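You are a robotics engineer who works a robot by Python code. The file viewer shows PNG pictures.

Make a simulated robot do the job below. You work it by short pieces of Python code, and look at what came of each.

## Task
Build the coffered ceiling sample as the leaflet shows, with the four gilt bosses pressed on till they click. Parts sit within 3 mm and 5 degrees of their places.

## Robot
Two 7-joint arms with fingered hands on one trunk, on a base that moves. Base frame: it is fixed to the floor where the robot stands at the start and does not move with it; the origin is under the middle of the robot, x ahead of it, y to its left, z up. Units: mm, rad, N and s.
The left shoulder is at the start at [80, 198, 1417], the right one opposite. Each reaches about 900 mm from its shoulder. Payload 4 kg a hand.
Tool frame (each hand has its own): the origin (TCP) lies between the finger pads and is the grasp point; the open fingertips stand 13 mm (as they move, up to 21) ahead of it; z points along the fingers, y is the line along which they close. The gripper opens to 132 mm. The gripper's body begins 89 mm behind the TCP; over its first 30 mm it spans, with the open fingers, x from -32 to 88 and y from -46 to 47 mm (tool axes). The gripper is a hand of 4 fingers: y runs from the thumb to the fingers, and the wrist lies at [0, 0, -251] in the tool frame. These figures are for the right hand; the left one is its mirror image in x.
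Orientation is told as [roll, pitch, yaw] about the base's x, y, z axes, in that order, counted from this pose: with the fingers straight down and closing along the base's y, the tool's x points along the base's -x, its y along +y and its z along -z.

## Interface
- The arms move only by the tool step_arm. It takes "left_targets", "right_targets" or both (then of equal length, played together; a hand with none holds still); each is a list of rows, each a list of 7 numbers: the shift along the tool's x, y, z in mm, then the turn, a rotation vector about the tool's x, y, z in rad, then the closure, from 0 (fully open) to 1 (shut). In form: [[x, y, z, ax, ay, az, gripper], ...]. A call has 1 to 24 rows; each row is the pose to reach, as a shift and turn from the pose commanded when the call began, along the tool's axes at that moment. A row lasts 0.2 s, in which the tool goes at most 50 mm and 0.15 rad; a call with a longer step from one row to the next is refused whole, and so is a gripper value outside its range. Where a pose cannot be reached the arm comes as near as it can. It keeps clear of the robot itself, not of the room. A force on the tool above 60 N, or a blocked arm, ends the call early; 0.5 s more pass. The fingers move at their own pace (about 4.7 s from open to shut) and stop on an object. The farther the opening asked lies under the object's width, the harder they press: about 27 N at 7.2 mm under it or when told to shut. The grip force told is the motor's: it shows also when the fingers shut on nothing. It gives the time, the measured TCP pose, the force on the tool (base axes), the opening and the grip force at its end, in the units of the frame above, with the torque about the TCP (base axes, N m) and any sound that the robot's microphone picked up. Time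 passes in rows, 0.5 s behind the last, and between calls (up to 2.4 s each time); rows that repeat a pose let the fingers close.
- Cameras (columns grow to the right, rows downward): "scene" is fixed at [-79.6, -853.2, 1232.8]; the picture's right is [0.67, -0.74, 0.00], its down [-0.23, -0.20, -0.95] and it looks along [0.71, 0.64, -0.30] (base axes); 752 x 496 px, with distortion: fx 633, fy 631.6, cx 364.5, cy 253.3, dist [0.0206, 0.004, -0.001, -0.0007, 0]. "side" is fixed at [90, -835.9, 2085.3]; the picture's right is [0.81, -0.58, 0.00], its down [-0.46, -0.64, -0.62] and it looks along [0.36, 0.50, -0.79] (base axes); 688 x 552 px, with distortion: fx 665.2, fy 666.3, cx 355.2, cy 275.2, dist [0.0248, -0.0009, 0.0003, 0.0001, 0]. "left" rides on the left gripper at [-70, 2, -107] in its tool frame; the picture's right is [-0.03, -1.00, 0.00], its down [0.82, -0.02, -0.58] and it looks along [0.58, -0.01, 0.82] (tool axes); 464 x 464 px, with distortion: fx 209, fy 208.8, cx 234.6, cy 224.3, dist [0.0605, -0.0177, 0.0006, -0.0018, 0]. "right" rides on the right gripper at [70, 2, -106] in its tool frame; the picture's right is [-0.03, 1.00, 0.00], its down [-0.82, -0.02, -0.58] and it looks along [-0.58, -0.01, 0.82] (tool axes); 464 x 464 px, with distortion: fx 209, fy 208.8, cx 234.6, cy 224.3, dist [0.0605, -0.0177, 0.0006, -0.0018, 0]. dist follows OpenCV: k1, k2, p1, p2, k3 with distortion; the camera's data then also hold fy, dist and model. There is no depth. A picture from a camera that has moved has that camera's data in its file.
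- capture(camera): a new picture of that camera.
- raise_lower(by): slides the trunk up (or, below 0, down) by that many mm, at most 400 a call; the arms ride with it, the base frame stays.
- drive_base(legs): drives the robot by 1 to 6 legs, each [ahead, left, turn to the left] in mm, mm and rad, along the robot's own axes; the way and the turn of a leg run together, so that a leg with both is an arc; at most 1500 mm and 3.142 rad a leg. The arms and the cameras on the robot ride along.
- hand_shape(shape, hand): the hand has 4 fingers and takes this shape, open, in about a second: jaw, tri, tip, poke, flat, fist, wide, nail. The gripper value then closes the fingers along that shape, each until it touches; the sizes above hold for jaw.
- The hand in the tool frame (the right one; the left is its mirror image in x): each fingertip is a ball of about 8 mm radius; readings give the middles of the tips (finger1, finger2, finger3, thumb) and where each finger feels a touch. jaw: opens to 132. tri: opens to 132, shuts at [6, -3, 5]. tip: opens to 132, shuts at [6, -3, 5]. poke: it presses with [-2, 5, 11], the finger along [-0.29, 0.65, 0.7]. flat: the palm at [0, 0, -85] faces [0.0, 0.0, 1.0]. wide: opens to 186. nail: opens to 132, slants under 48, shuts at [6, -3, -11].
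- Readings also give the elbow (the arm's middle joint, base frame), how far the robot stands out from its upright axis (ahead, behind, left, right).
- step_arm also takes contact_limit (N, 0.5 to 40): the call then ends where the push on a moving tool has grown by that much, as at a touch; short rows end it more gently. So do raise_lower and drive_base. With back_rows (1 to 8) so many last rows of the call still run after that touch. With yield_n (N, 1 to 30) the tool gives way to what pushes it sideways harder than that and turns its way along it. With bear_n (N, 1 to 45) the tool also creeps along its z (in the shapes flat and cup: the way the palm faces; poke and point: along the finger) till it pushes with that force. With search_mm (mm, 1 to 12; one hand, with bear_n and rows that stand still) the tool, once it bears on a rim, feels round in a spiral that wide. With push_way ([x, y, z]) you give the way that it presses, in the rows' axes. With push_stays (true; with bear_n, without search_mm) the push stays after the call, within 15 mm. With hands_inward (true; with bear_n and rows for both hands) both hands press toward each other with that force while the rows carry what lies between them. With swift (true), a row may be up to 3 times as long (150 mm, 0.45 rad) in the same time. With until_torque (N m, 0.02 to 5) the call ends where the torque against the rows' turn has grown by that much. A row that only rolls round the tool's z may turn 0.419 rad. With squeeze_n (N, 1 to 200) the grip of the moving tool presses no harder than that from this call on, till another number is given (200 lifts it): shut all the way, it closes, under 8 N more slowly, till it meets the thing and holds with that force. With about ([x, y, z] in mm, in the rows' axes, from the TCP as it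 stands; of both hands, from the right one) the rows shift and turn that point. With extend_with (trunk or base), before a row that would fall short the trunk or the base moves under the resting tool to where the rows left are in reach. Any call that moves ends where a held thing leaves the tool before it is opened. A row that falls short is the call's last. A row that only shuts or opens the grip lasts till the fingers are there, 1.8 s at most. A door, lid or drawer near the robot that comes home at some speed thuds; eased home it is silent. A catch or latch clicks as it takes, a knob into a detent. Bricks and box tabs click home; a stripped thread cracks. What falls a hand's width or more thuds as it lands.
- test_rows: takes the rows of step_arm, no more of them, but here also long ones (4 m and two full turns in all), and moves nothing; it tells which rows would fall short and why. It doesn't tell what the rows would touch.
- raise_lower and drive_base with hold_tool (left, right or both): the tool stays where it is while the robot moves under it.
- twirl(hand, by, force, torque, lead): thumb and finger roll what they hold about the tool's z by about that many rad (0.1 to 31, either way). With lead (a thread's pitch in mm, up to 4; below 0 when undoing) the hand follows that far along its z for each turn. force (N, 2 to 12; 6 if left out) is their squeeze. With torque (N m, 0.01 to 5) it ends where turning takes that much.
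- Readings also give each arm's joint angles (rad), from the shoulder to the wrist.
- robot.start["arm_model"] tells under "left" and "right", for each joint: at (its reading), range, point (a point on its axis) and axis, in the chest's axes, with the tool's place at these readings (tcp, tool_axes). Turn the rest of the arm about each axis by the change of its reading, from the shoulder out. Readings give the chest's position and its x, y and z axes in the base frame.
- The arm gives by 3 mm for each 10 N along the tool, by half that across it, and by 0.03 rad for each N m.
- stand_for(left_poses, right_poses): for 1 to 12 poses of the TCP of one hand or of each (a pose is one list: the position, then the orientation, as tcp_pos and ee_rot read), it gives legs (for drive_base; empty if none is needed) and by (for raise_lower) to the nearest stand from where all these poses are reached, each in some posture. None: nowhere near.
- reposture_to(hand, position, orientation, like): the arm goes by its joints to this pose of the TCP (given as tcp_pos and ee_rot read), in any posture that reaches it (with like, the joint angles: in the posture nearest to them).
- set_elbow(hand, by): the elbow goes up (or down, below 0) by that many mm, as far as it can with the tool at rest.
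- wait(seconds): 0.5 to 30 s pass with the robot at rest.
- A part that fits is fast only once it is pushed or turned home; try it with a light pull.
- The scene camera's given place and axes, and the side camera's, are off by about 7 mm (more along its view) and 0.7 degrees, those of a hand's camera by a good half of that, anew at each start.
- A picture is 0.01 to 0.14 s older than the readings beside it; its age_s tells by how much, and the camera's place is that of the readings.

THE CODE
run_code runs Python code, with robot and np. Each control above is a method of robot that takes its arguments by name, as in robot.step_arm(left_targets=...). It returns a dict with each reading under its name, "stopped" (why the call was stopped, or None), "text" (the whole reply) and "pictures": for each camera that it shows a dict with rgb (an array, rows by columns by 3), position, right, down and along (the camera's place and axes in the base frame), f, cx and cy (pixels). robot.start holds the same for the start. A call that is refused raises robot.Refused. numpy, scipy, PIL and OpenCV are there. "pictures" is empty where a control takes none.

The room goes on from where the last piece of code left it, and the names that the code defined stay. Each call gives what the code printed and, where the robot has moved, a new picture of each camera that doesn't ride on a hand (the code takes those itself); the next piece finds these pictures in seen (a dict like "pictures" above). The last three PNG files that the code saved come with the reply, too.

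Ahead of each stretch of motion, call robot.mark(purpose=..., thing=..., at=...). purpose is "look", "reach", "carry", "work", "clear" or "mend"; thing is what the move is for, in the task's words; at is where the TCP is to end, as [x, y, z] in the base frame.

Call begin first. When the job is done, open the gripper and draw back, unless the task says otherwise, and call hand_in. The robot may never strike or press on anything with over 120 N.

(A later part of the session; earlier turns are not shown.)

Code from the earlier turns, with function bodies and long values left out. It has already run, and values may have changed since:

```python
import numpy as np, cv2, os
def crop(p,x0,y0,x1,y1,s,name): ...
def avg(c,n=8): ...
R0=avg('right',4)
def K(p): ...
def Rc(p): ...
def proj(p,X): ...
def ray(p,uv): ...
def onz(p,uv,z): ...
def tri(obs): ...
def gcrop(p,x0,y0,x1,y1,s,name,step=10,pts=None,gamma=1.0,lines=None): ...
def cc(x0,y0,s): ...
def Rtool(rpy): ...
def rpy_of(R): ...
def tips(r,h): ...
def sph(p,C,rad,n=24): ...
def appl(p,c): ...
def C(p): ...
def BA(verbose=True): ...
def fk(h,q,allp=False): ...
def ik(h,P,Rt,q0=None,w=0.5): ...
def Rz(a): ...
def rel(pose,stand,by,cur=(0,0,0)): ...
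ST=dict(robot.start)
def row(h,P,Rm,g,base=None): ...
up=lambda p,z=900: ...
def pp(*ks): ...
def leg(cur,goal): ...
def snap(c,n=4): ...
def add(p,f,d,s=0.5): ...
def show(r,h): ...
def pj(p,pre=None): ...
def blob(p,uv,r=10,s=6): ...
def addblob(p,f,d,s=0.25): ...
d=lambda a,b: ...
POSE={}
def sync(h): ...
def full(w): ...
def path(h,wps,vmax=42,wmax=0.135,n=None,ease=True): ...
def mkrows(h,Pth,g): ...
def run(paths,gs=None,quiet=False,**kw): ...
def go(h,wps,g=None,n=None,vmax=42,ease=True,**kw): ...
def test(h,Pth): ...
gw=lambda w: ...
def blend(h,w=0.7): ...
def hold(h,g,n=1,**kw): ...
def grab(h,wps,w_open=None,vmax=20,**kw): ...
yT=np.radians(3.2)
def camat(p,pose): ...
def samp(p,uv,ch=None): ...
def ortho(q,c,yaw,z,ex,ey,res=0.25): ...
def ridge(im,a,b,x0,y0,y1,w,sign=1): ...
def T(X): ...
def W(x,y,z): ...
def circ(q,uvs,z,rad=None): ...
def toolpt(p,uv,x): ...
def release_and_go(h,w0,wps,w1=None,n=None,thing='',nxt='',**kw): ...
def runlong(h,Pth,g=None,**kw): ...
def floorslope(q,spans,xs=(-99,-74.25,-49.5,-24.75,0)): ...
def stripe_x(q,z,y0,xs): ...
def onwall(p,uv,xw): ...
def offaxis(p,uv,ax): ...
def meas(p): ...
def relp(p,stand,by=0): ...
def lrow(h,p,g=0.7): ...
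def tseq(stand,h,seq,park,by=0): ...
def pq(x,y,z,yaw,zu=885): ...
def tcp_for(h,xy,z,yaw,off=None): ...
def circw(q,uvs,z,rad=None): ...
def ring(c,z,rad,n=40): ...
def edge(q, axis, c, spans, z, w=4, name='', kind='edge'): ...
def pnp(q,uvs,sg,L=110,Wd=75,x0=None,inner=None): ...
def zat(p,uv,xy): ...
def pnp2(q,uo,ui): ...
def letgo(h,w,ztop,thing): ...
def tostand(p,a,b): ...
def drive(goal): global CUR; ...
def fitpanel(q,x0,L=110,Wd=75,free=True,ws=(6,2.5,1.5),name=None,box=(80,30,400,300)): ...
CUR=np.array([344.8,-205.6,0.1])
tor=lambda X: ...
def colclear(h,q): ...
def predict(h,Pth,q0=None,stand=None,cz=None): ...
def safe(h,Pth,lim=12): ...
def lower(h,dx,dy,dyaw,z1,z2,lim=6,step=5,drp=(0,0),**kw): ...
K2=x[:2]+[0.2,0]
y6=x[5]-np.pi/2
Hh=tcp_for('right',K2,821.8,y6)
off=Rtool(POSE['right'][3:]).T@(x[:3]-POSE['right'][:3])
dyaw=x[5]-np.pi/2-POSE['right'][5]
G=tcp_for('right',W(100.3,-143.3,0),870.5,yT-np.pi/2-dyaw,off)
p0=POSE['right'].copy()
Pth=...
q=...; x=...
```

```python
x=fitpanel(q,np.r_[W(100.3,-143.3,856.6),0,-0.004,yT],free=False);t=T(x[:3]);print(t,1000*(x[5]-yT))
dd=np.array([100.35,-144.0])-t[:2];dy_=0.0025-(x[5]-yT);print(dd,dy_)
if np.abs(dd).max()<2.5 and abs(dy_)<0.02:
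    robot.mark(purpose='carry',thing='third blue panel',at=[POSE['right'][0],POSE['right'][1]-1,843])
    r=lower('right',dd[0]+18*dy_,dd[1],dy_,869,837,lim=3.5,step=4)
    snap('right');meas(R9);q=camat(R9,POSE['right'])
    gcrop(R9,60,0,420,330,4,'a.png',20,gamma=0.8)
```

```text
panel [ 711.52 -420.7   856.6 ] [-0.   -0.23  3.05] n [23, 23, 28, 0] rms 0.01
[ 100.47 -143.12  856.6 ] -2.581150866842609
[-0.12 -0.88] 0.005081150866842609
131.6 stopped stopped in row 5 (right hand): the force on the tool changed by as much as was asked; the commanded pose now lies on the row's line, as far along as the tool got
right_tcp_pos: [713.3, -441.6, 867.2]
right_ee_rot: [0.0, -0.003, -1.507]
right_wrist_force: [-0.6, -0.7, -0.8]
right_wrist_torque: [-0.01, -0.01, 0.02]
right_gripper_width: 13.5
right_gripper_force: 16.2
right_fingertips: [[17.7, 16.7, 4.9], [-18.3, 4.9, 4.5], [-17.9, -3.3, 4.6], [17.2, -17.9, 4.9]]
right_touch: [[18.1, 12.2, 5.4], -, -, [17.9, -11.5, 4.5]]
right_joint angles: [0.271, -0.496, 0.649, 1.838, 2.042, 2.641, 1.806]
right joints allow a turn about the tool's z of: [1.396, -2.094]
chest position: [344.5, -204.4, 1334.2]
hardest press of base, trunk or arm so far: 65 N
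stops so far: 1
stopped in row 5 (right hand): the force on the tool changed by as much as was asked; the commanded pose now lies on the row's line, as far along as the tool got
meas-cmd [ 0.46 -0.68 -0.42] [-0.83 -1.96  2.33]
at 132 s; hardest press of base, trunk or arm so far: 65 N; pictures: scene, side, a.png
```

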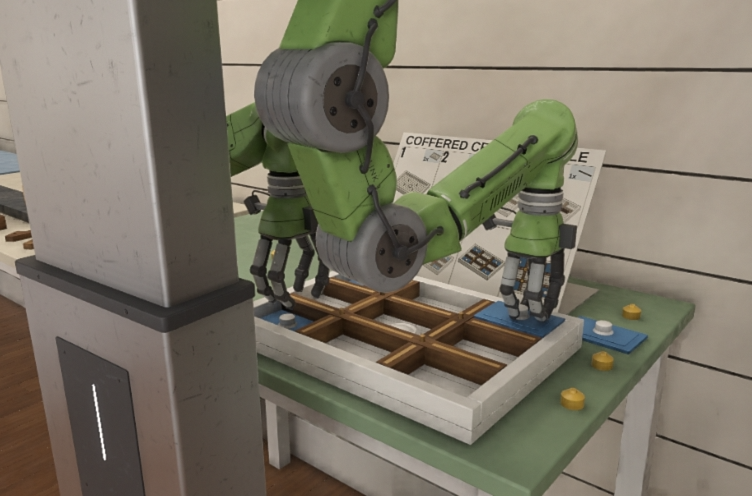

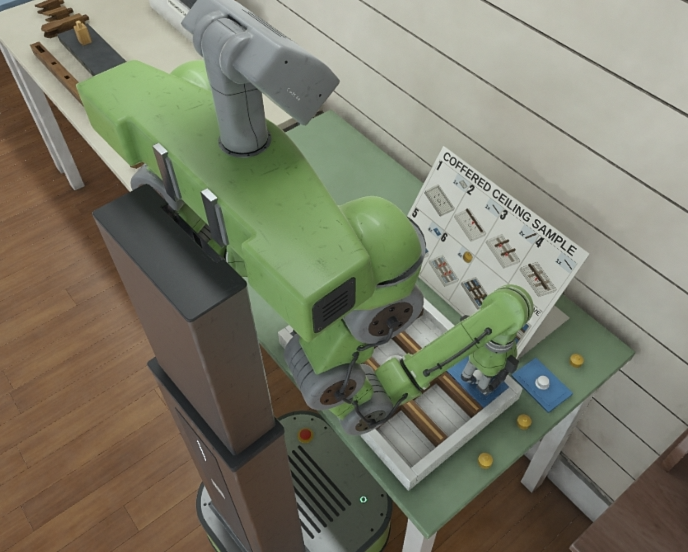

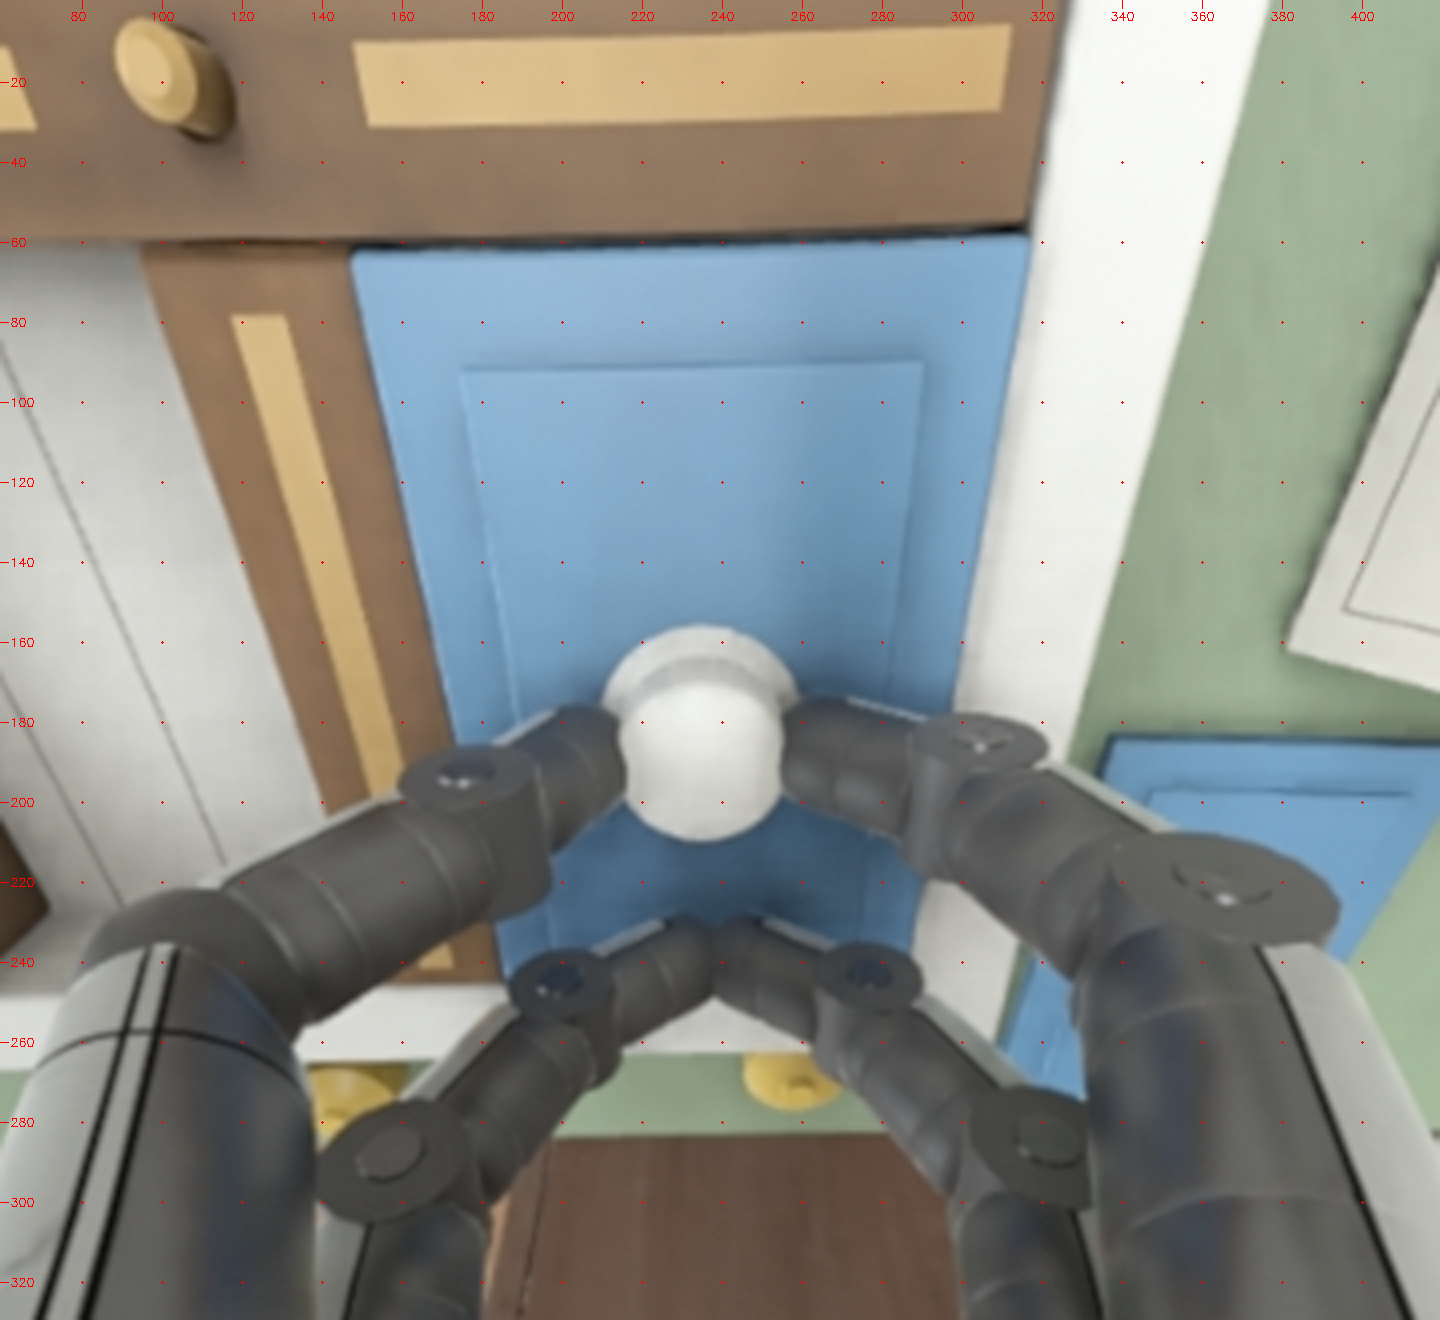

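```python
pz=POSE['right'].copy()
for p in(R7,R8,R9):
    qq=camat(p,pz);zp=pz[2]-13.9
    print(p['id']);edge(qq,'x',75,[-140,-125,-110],zp+1,2.5,name=' inner');edge(qq,'x',126,[-135,-120,-105],zp+1,2.5,name=' inner');edge(qq,'y',-101,[80,100,120],zp+1,2.5,name=' inner')
    edge(qq,'x',63,[-192,-140,-125,-110,-95],zp,2.5,name=' outer');edge(qq,'x',138,[-185,-135,-120,-105,-95],zp,2.5,name=' outer')
edge(q,'y',-89.5,[70,100,130],zp,0.9,name='panel end');edge(q,'y',-87.3,[10,25,70,100,130],848.5,1,name='C edge')
for z in(848,850):
    edge(q,'x',50,[-140,-125,-110,-100],z,8,'A stripe','ridge');edge(q,'x',38,[-150,-125,-100],z,name='A near edge');edge(q,'x',159,[-205,-150,-125,-100,-75],z,name='rim out');edge(q,'x',139.5,[-82,-75],z,2.5,name='rim in')
    edge(q,'y',-199,[42,50,57],z,3,name='rim in');edge(q,'y',-219,[50,100,120],z,3,name='rim out')
snap('scene');gcrop(S22,465,285,575,345,12,'b.png',10,gamma=0.7)
```

```text
R7
 inner x [73.7 72.8 72.7] mean 73.07 yaw 33.3
 inner x [127.6 127.3 127.4] mean 127.43 yaw 6.7
 inner y [-100.1 -100.   -99.8] mean -99.97 yaw 7.5
 outer x [64.3 62.8 62.8 62.8 62.7] mean 63.08 yaw 16.7
 outer x [138.1 137.8 137.8 137.7 137.7] mean 137.82 yaw 4.6
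R8
 inner x [73.8 72.9 72.9] mean 73.20 yaw 30.0
 inner x [128.2 127.3 127.4] mean 127.63 yaw 26.7
 inner y [-100.1 -100.   -99.9] mean -100.00 yaw 5.0
 outer x [62.7 62.9 62.9 62.9 62.9] mean 62.86 yaw -2.1
 outer x [138.  137.9 137.9 137.9 137.9] mean 137.92 yaw 1.1
R9
 inner x [73.8 72.9 72.9] mean 73.20 yaw 30.0
 inner x [128.3 127.5 127.6] mean 127.80 yaw 23.3
 inner y [-99.8 -99.8 -99.8] mean -99.80 yaw -0.0
 outer x [62.9 63.  63.  63.  63. ] mean 62.98 yaw -1.1
 outer x [137.8 138.2 138.2 138.3 138.4] mean 138.18 yaw -6.4
panel end y [-88.9 -88.9 -88.9] mean -88.90 yaw 0.0
C edge y [-87.3 -87.3 -87.4 -87.4 -87.4] mean -87.36 yaw -1.0
A stripe x [48.9  48.95 49.   49.05] mean 48.97 yaw -3.7
A near edge x [37.3 37.3 37.4] mean 37.33 yaw -2.0
rim out x [159.1 159.2 159.3 159.3 159.4] mean 159.26 yaw -2.2
rim in x [139.7 139.7] mean 139.70 yaw 0.0
rim in y [-200.  -200.  -200.2] mean -200.07 yaw -13.0
rim out y [-216.6 -219.9 -217.1] mean -217.87 yaw -18.5
A stripe x [49.75 49.8  49.85 49.9 ] mean 49.82 yaw -3.7
A near edge x [38.3 38.3 38.4] mean 38.33 yaw -2.0
rim out x [158.1 158.2 158.3 158.4 158.5] mean 158.30 yaw -3.1
rim in x [139.1 139.1] mean 139.10 yaw 0.0
rim in y [-198.2 -198.3 -198.4] mean -198.30 yaw -13.3
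rim out y [-218.9 -217.8 -218.3] mean -218.33 yaw 11.2
at 132 s; hardest press of base, trunk or arm so far: 65 N; pictures: b.png
```

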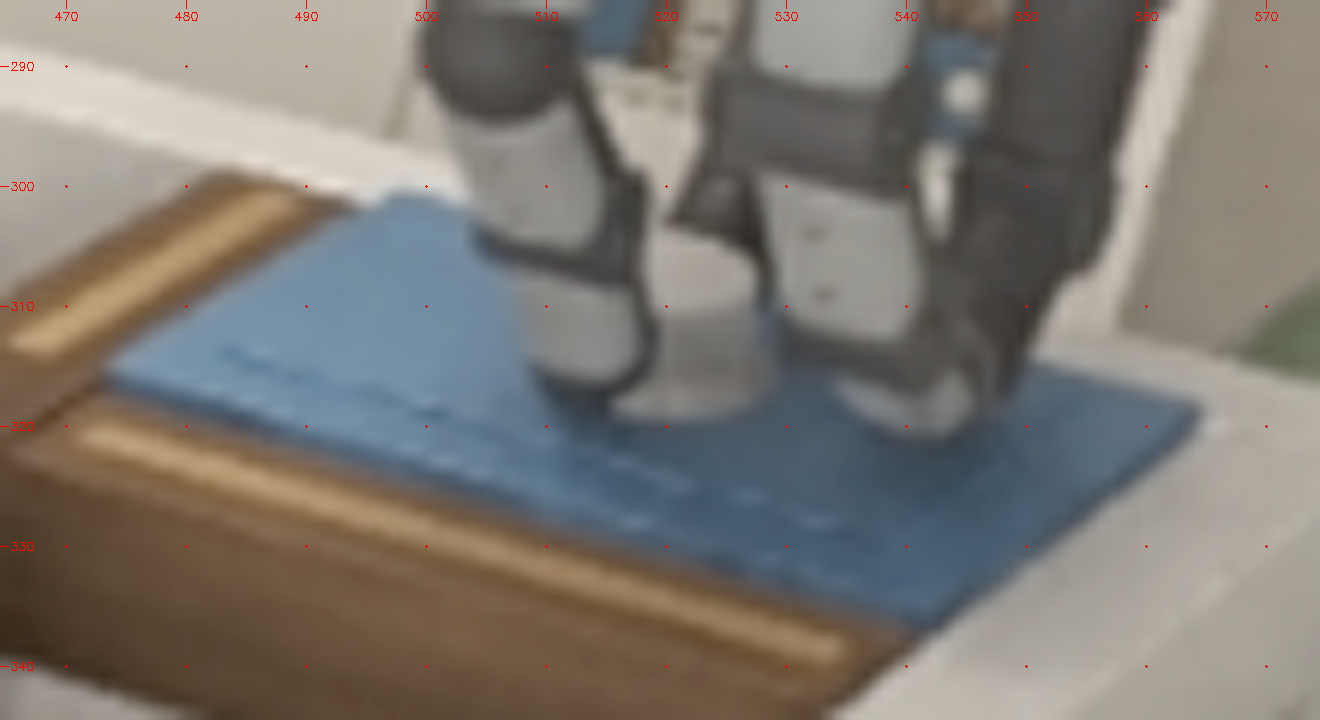

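```python
robot.mark(purpose='carry',thing='third blue panel',at=[POSE['right'][0],POSE['right'][1]+0.7,843])
r=lower('right',-0.3,0.75,0.0,867.0,837,lim=3.5,step=4)
snap('right');meas(R10);q=camat(R10,POSE['right'])
gcrop(R10,60,0,420,330,4,'a.png',20,gamma=0.8)
```

```text
134.0 stopped stopped in row 10 (right hand): the force on the tool changed by as much as was asked; the commanded pose now lies on the row's line, as far along as the tool got
right_tcp_pos: [713.0, -440.0, 845.1]
right_ee_rot: [0.0, -0.001, -1.505]
right_wrist_force: [-1.0, -0.6, -0.2]
right_wrist_torque: [0.01, -0.03, 0.01]
right_gripper_width: 13.5
right_gripper_force: 15.8
right_fingertips: [[17.7, 16.7, 4.9], [-18.3, 4.9, 4.5], [-17.9, -3.3, 4.6], [17.2, -17.9, 4.9]]
right_touch: [[17.7, 11.3, 4.6], -, -, [18.2, -12.3, 5.4]]
right_joint angles: [0.269, -0.452, 0.529, 1.864, 2.142, 2.52, 1.906]
right joints allow a turn about the tool's z of: [1.222, -3.142]
chest position: [345.0, -204.6, 1334.2]
hardest press of base, trunk or arm so far: 65 N
stops so far: 1
stopped in row 10 (right hand): the force on the tool changed by as much as was asked; the commanded pose now lies on the row's line, as far along as the tool got
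meas-cmd [ 0.3  -0.11 -0.35] [ 0.27 -0.57  3.92]
at 134 s; hardest press of base, trunk or arm so far: 65 N; pictures: scene, side, a.png
```

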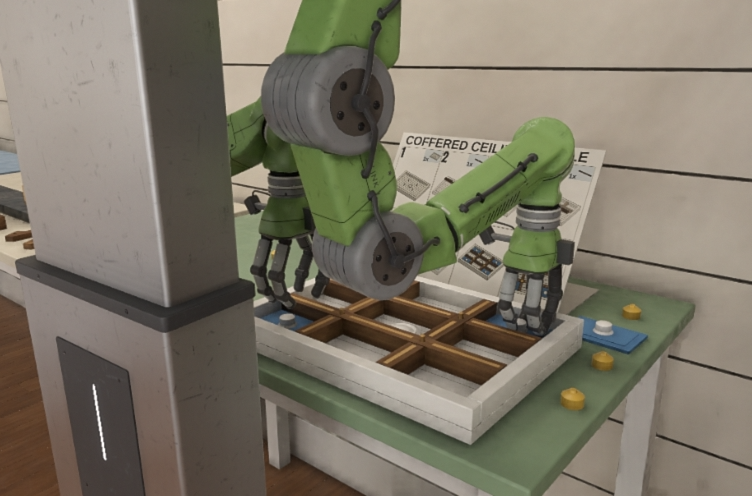

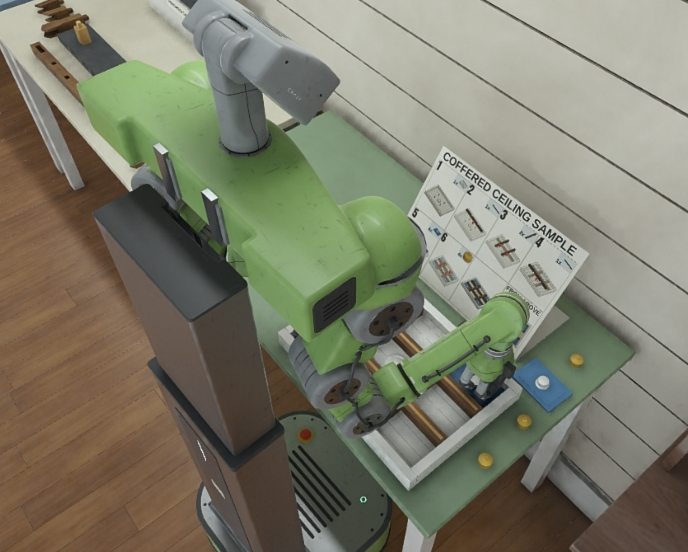

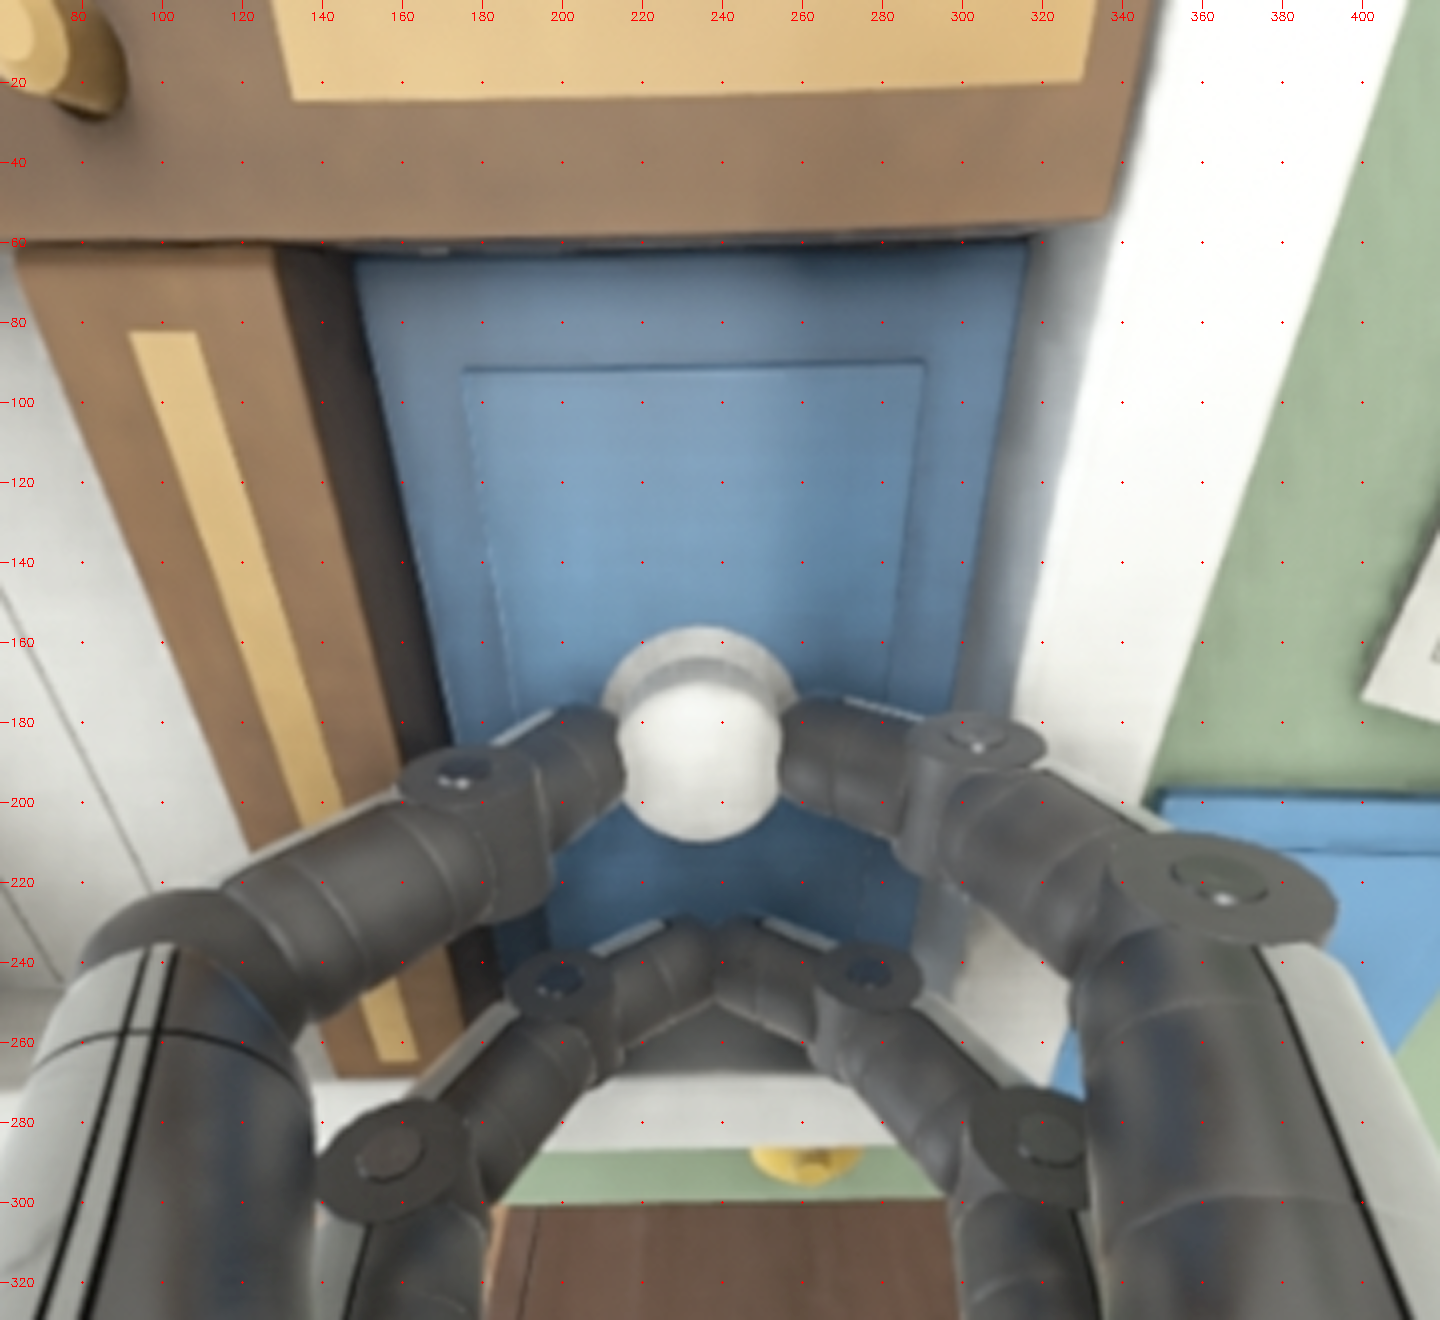

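```python
r=letgo('right',28,886,'third blue panel')
snap('right');meas(R11);gcrop(R11,60,0,420,330,3,'a.png',20,gamma=0.8)
gcrop(R0,60,0,464,190,3,'b.png',20,gamma=0.7)
D=C(D1);st1=np.array([298.7,-20,-0.261])
def rb(x,y,z): return np.r_[Rz(st1[2])@[x,y]+st1[:2],z]
gcrop(D1,150,360,460,552,4,'c.png',20,gamma=0.7,lines=[proj(D,[rb(a*250,b*250,z) for a,b in[(1,1),(1,-1),(-1,-1)]]) for z in(60,200)])
print([onz(C(R0),u,0) for u in[(170,117),(180,116),(183,127)]])
def sim(h,stand,q0,start,legs):
    old=POSE[h].copy();POSE[h]=np.array(start);q_=q0
    for name,wps in legs:
        Pth=path(h,wps);c,Q=predict(h,Pth,q_,np.array(stand),1332);q_=Q[-1];POSE[h]=Pth[-1];print('  ',name,c.min(),c[-1],q_)
    POSE[h]=old
for st3 in[(290,-240,-0.05),(305,-230,-0.12)]:
    st3=np.array(st3);print(st3,st3[:2]+Rz(st3[2])@[78,-197])
    sim('right',st3,ST['right_joint angles'],tostand(full((837,-516,880,-1.57)),CUR,st3),[('NR',[(690,-490,882,-1.55),(512,-450,870,-1.515)]),('down',[(512,-450,843,-1.515)]),('up',[(512,-450,886,-1.515)]),('b3',[(700,-480,886,-1),(940,-502,815,0)]),('FL',[(780,-480,885,0),(649,-206,865,0)]),('b2',[(700,-400,890,0),(741,-539,815,0)]),('FR',[(657,-356,865,0)]),('b1',[(640,-500,885,0),(619,-553,815,0)]),('NR',[(619,-545,880,0),(557,-361,865,0)])])
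    sim('left',st3,ST['left_joint angles'],tostand(POSE['left'],CUR,st3),[('b4',[(700,-130,888,1.6),(740,50,880,1.6),(745,183,815,1.6)]),('NL',[(740,50,880,1.6),(700,-130,888,1.6),(549,-211,865,1.6)])])
```

```text
136.9 stopped None
right_tcp_pos: [712.4, -440.3, 885.2]
right_ee_rot: [0.0, -0.001, -1.507]
right_wrist_force: [-0.6, -0.6, 0.9]
right_wrist_torque: [0.01, 0.02, -0.02]
right_gripper_width: 37.0
right_gripper_force: 0.1
right_fingertips: [[17.5, 26.6, 4.5], [-17.9, 26.0, 5.2], [-18.3, -27.3, 4.7], [18.3, -25.8, 5.2]]
right_joint angles: [0.269, -0.545, 0.75, 1.808, 1.986, 2.705, 1.752]
right joints allow a turn about the tool's z of: [1.396, -1.222]
chest position: [344.6, -205.3, 1338.2]
hardest press of base, trunk or arm so far: 65 N
stops so far: 1
meas-cmd [-0.28 -0.11 -1.11] [-0.63 -1.02  2.31]
[array([ 459.95, -573.89,    0.  ]), array([ 456.56, -526.09,    0.  ]), array([ 503.74, -520.62,    0.  ])]
[ 290.   -240.     -0.05] [ 358.06 -440.65]
   NR 23.0 23.0 [ 0.01 -0.82  0.47  2.27  2.15  2.51  2.03]
   down 23.0 23.0 [ 0.01 -0.77  0.37  2.26  2.26  2.36  2.14]
   up 23.0 23.0 [ 0.01 -0.87  0.58  2.26  2.09  2.59  1.97]
   b3 18.0 237.0 [ 0.06  0.96 -0.02  0.42  2.66  1.63  0.98]
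   FL 55.0 110.0 [-0.73 -0.21  0.7   1.45  2.13  2.54  1.23]
   b2 48.0 79.0 [ 0.2  -0.17  0.71  1.23  2.36  2.21  0.53]
   FR 46.0 72.0 [-0.33 -0.51  0.88  1.56  2.15  2.51  0.86]
   b1 6.0 17.0 [ 0.36 -0.62  0.85  1.54  2.35  2.22  0.38]
   NR -7.0 84.0 [-0.43 -0.83  0.84  1.89  2.2   2.44  1.01]
   b4 40.0 107.0 [ 0.61 -0.05  0.72  1.05  2.4   2.14 -1.27]
   NL 40.0 110.0 [-0.72 -0.69  0.76  1.88  2.13  2.54 -0.22]
[ 305.   -230.     -0.12] [ 358.86 -434.92]
   NR 29.0 29.0 [-0.02 -0.82  0.48  2.27  2.15  2.51  2.  ]
   down 29.0 29.0 [-0.02 -0.78  0.38  2.25  2.26  2.36  2.11]
   up 29.0 29.0 [-0.02 -0.87  0.59  2.25  2.09  2.58  1.94]
   b3 24.0 233.0 [-0.01  0.95 -0.02  0.43  2.65  1.63  0.97]
   FL 58.0 114.0 [-0.79 -0.23  0.71  1.47  2.12  2.54  1.22]
   b2 50.0 78.0 [ 0.15 -0.17  0.71  1.23  2.36  2.21  0.52]
   FR 49.0 78.0 [-0.38 -0.52  0.88  1.57  2.15  2.51  0.84]
   b1 4.0 16.0 [ 0.31 -0.61  0.85  1.53  2.35  2.22  0.36]
   NR -7.0 89.0 [-0.48 -0.84  0.84  1.9   2.2   2.44  0.99]
   b4 24.0 85.0 [ 0.71 -0.16  0.77  1.13  2.38  2.17 -1.31]
   NL 24.0 112.0 [-0.75 -0.73  0.72  1.95  2.13  2.54 -0.11]
at 137 s; hardest press of base, trunk or arm so far: 65 N; pictures: scene, side, a.png, b.png, c.png
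```

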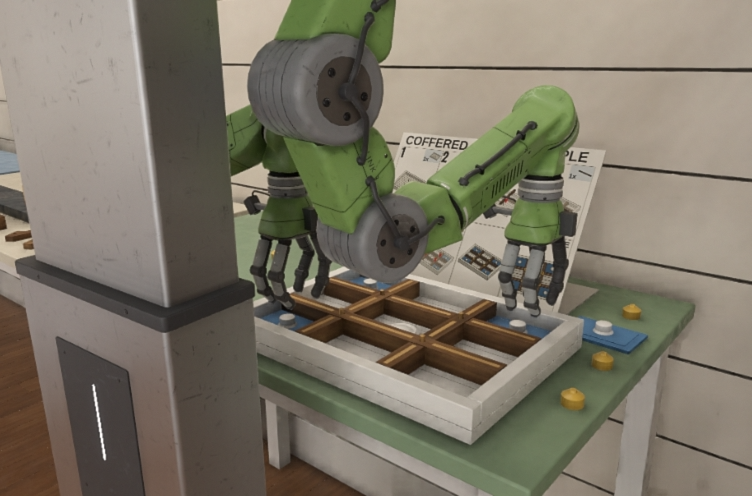

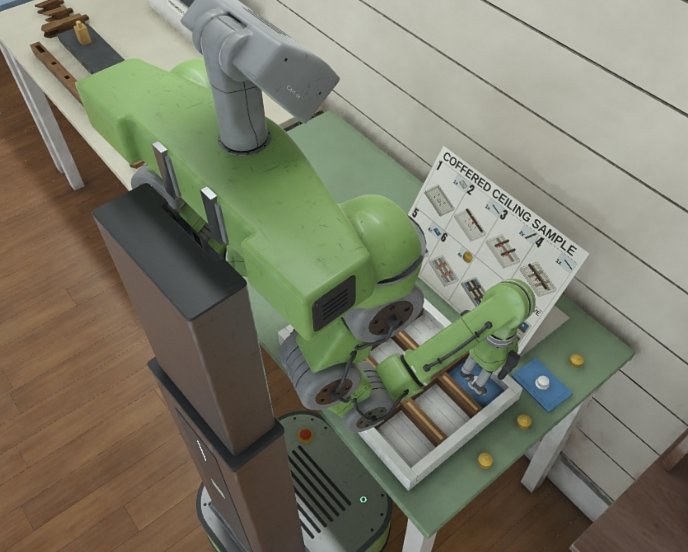

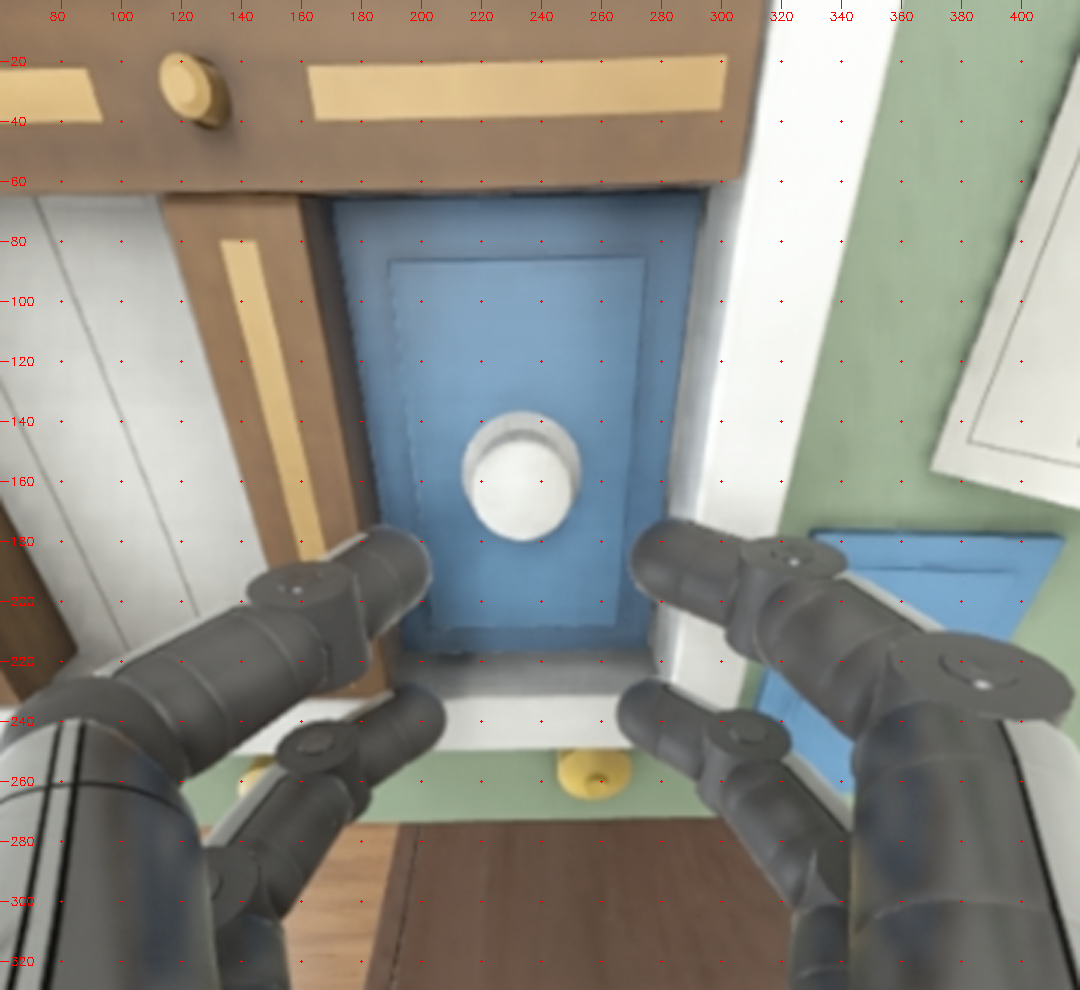

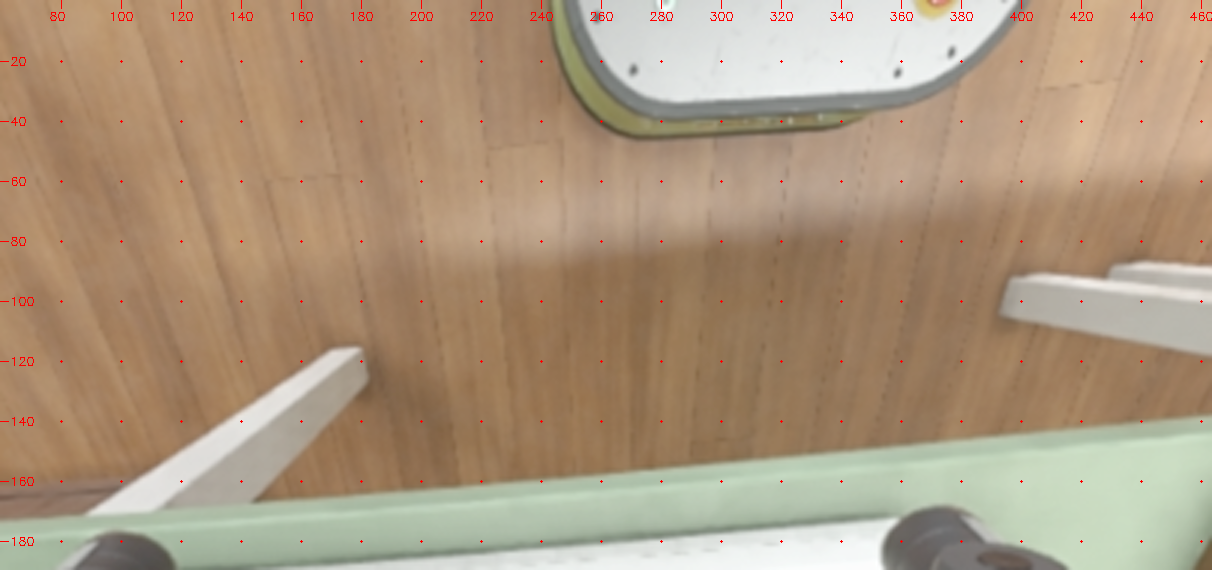

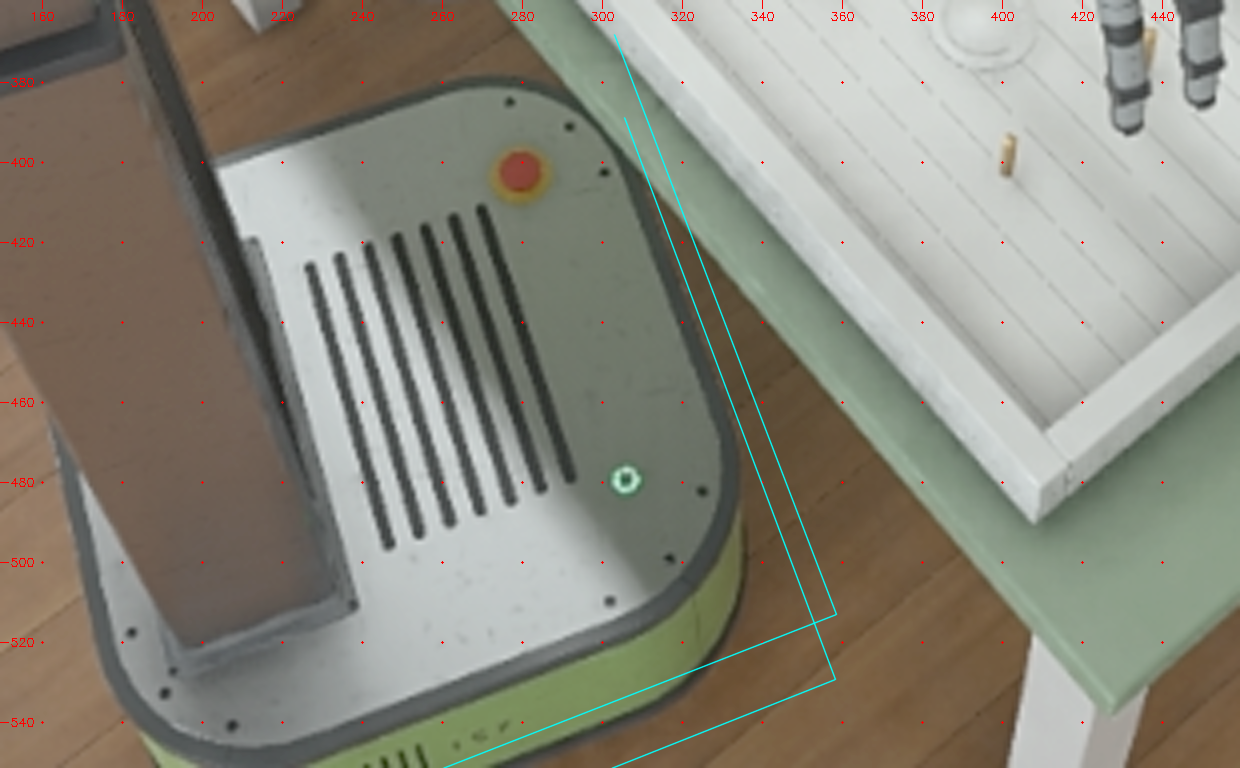

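```python
K1=np.array([837.8,-499.3]);y7=np.radians(-89.9)
Hh=tcp_for('right',K1,844,y7)
Pth=path('right',[(815,-510,880,y7),Hh],vmax=36)
if safe('right',Pth):
    robot.mark(purpose='reach',thing='fourth blue panel',at=list(Hh[:3]))
    r=run({'right':Pth})
    snap('right');m=meas(R12);q=camat(R12,POSE['right'])
    x=fitpanel(q,[K1[0],K1[1],806,0,0,y7+np.pi/2]);x=fitpanel(q,[K1[0],K1[1],807,0,0,y7+np.pi/2],free=False)
    gcrop(R12,60,30,400,300,4,'a.png',20,lines=[proj(q,ring(x,822,12))])
```

```text
6 every row is in reach
column clearance 31.0 116.0
138.8 stopped None
right_tcp_pos: [837.9, -518.2, 843.4]
right_ee_rot: [0.001, -0.001, -1.568]
right_wrist_force: [0.2, -0.8, 1.0]
right_wrist_torque: [0.0, -0.01, 0.01]
right_gripper_width: 37.0
right_gripper_force: 0.0
right_fingertips: [[17.5, 26.6, 4.5], [-17.9, 26.0, 5.2], [-18.3, -27.3, 4.7], [18.3, -25.8, 5.2]]
right_joint angles: [0.403, 0.031, 0.433, 1.415, 2.229, 2.403, 1.922]
right joints allow a turn about the tool's z of: [1.047, -5.236]
chest position: [345.0, -205.5, 1338.1]
hardest press of base, trunk or arm so far: 65 N
stops so far: 1
meas-cmd [ 0.53 -0.2  -0.45] [-0.19 -0.5   1.64]
panel [ 837.55 -498.16  808.65] [0.16 0.57 0.11] n [19, 24, 28, 17] rms 0.0
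panel [ 837.45 -498.12  808.54] [0.   0.   0.14] n [19, 24, 28, 16] rms 0.05
at 139 s; hardest press of base, trunk or arm so far: 65 N; pictures: scene, side, a.png
```

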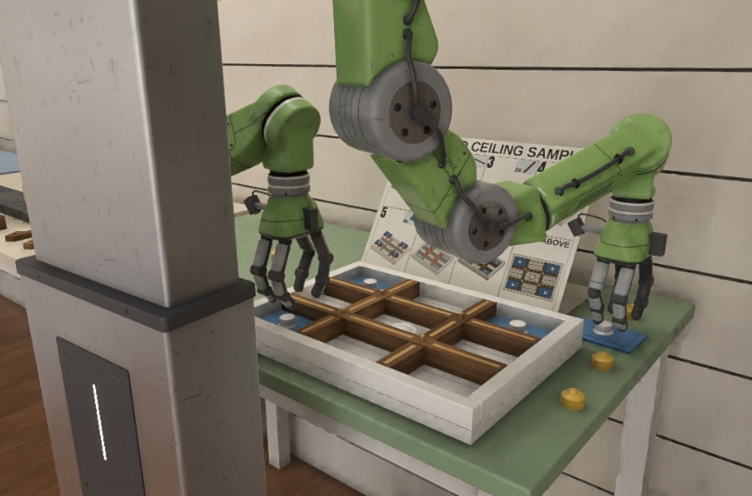

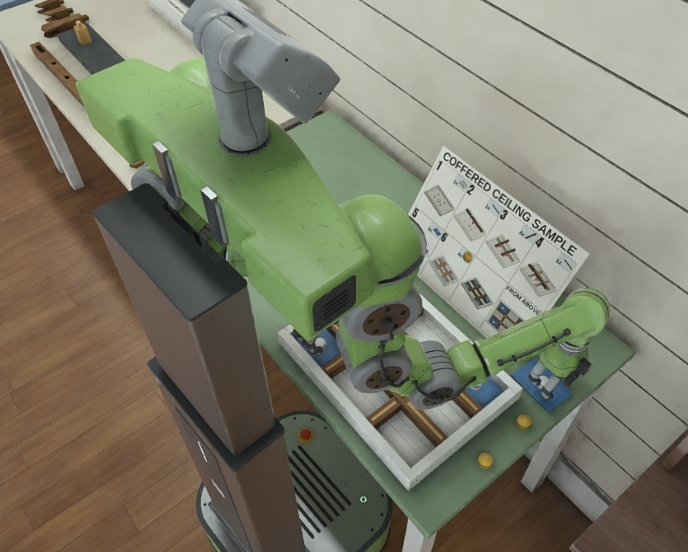

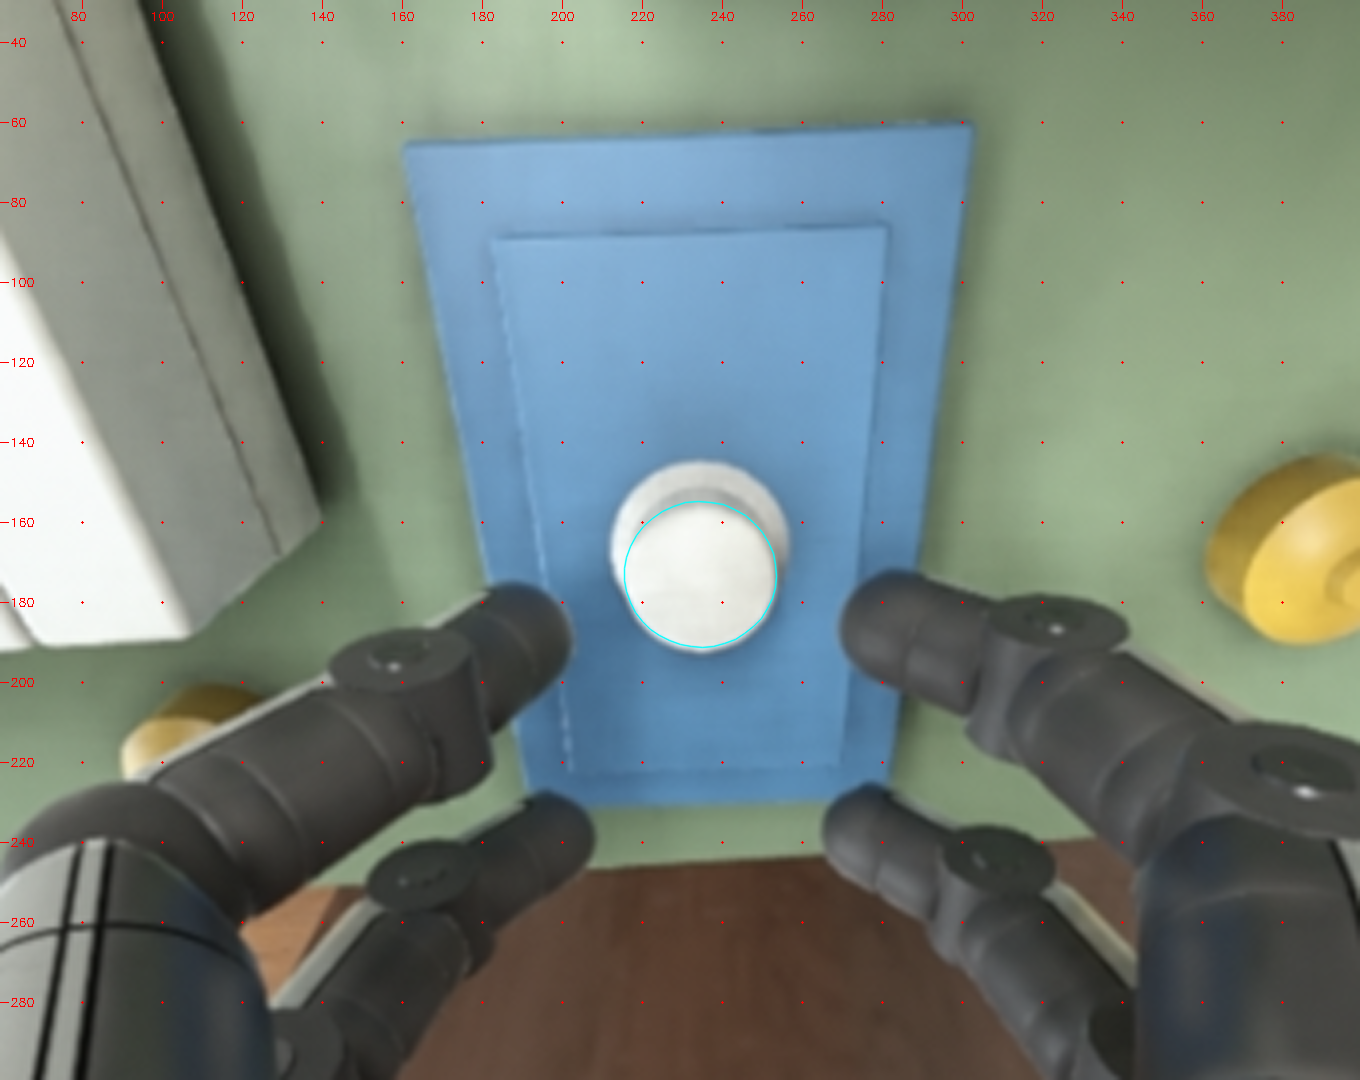

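```python
K1=x[:2]+[0.2,0.2];y7=x[5]-np.pi/2
Hh=tcp_for('right',K1,822.4,y7)
robot.mark(purpose='reach',thing='fourth blue panel',at=list(Hh[:3]))
r=grab('right',[Hh],squeeze_n=16)
snap('right');m=meas(R13);q=camat(R13,POSE['right']);x=fitpanel(q,np.r_[x[:3],0,0,x[5]],free=False,name='a.png')
off=Rtool(POSE['right'][3:]).T@(x[:3]-POSE['right'][:3]);dyaw=x[5]-np.pi/2-POSE['right'][5];print(off,dyaw)
ST3=np.array([300,-232,-0.1])
G=tcp_for('right',W(-100.5,-143.3,0),870.5,yT-np.pi/2-dyaw,off)
if r['right_gripper_force']>6 and abs(r['right_fingertips'][0][1]-r['right_fingertips'][3][1])>30:
    robot.mark(purpose='carry',thing='fourth blue panel',at=list(G[:3]))
    r=go('right',[(Hh[0]-4,Hh[1],884,y7)],quiet=True)
    drive(ST3)
    p0=POSE['right'].copy()
    Pth=path('right',[(680,-500,884,G[3]-0.05),(G[0]+35,G[1],882,G[3]),G],vmax=34)
    print(predict('right',Pth)[0]);safe('right',Pth)
```

```text
142.4 stopped None
right_tcp_pos: [836.7, -515.5, 823.0]
right_ee_rot: [0.001, -0.001, -1.568]
right_wrist_force: [-0.9, 0.3, 2.7]
right_mean force: [-0.18, 0.18, 2.93]
right_wrist_torque: [0.0, 0.0, -0.04]
right_gripper_width: 13.3
right_gripper_force: 11.0
right_fingertips: [[17.9, 17.0, 3.9], [-18.0, 4.2, 5.3], [-18.0, -7.1, 5.7], [18.3, -16.9, 5.1]]
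right_touch: [[18.0, 11.6, 4.6], -, -, [17.5, -11.7, 5.8]]
right_joint angles: [0.4, 0.049, 0.37, 1.405, 2.299, 2.302, 1.995]
right joints allow a turn about the tool's z of: [1.047, -5.236]
chest position: [345.1, -205.4, 1338.1]
hardest press of base, trunk or arm so far: 65 N
stops so far: 1
meas-cmd [-0.06  0.05 -0.2 ] [-0.24 -1.14  0.52]
panel [ 837.37 -498.73  808.54] [0.   0.   0.12] n [15, 20, 28, 0] rms 0.0
[17.19 -0.28 13.86] -0.0003171092032205891
None [ 298.4 -232.9   -0.1] [297.8, -230.9, -0.098]
meas-cmd [ 1.3   0.74 -0.12] [0.01 2.18 2.65]
left L33 [ 455.56 -224.95  887.93    0.      0.      1.43]
meas-cmd [ 1.48 -0.68 -1.57] [0.09 0.52 1.58]
right R14 [ 717.   -634.34  883.06    0.      0.     -1.77]
[105.  92.  78.  63.  50.  37.  30.  28.  30.  29.  28.]
11 every row is in reach
column clearance 28.0 28.0
at 145 s; hardest press of base, trunk or arm so far: 65 N; pictures: scene, side, a.png
```

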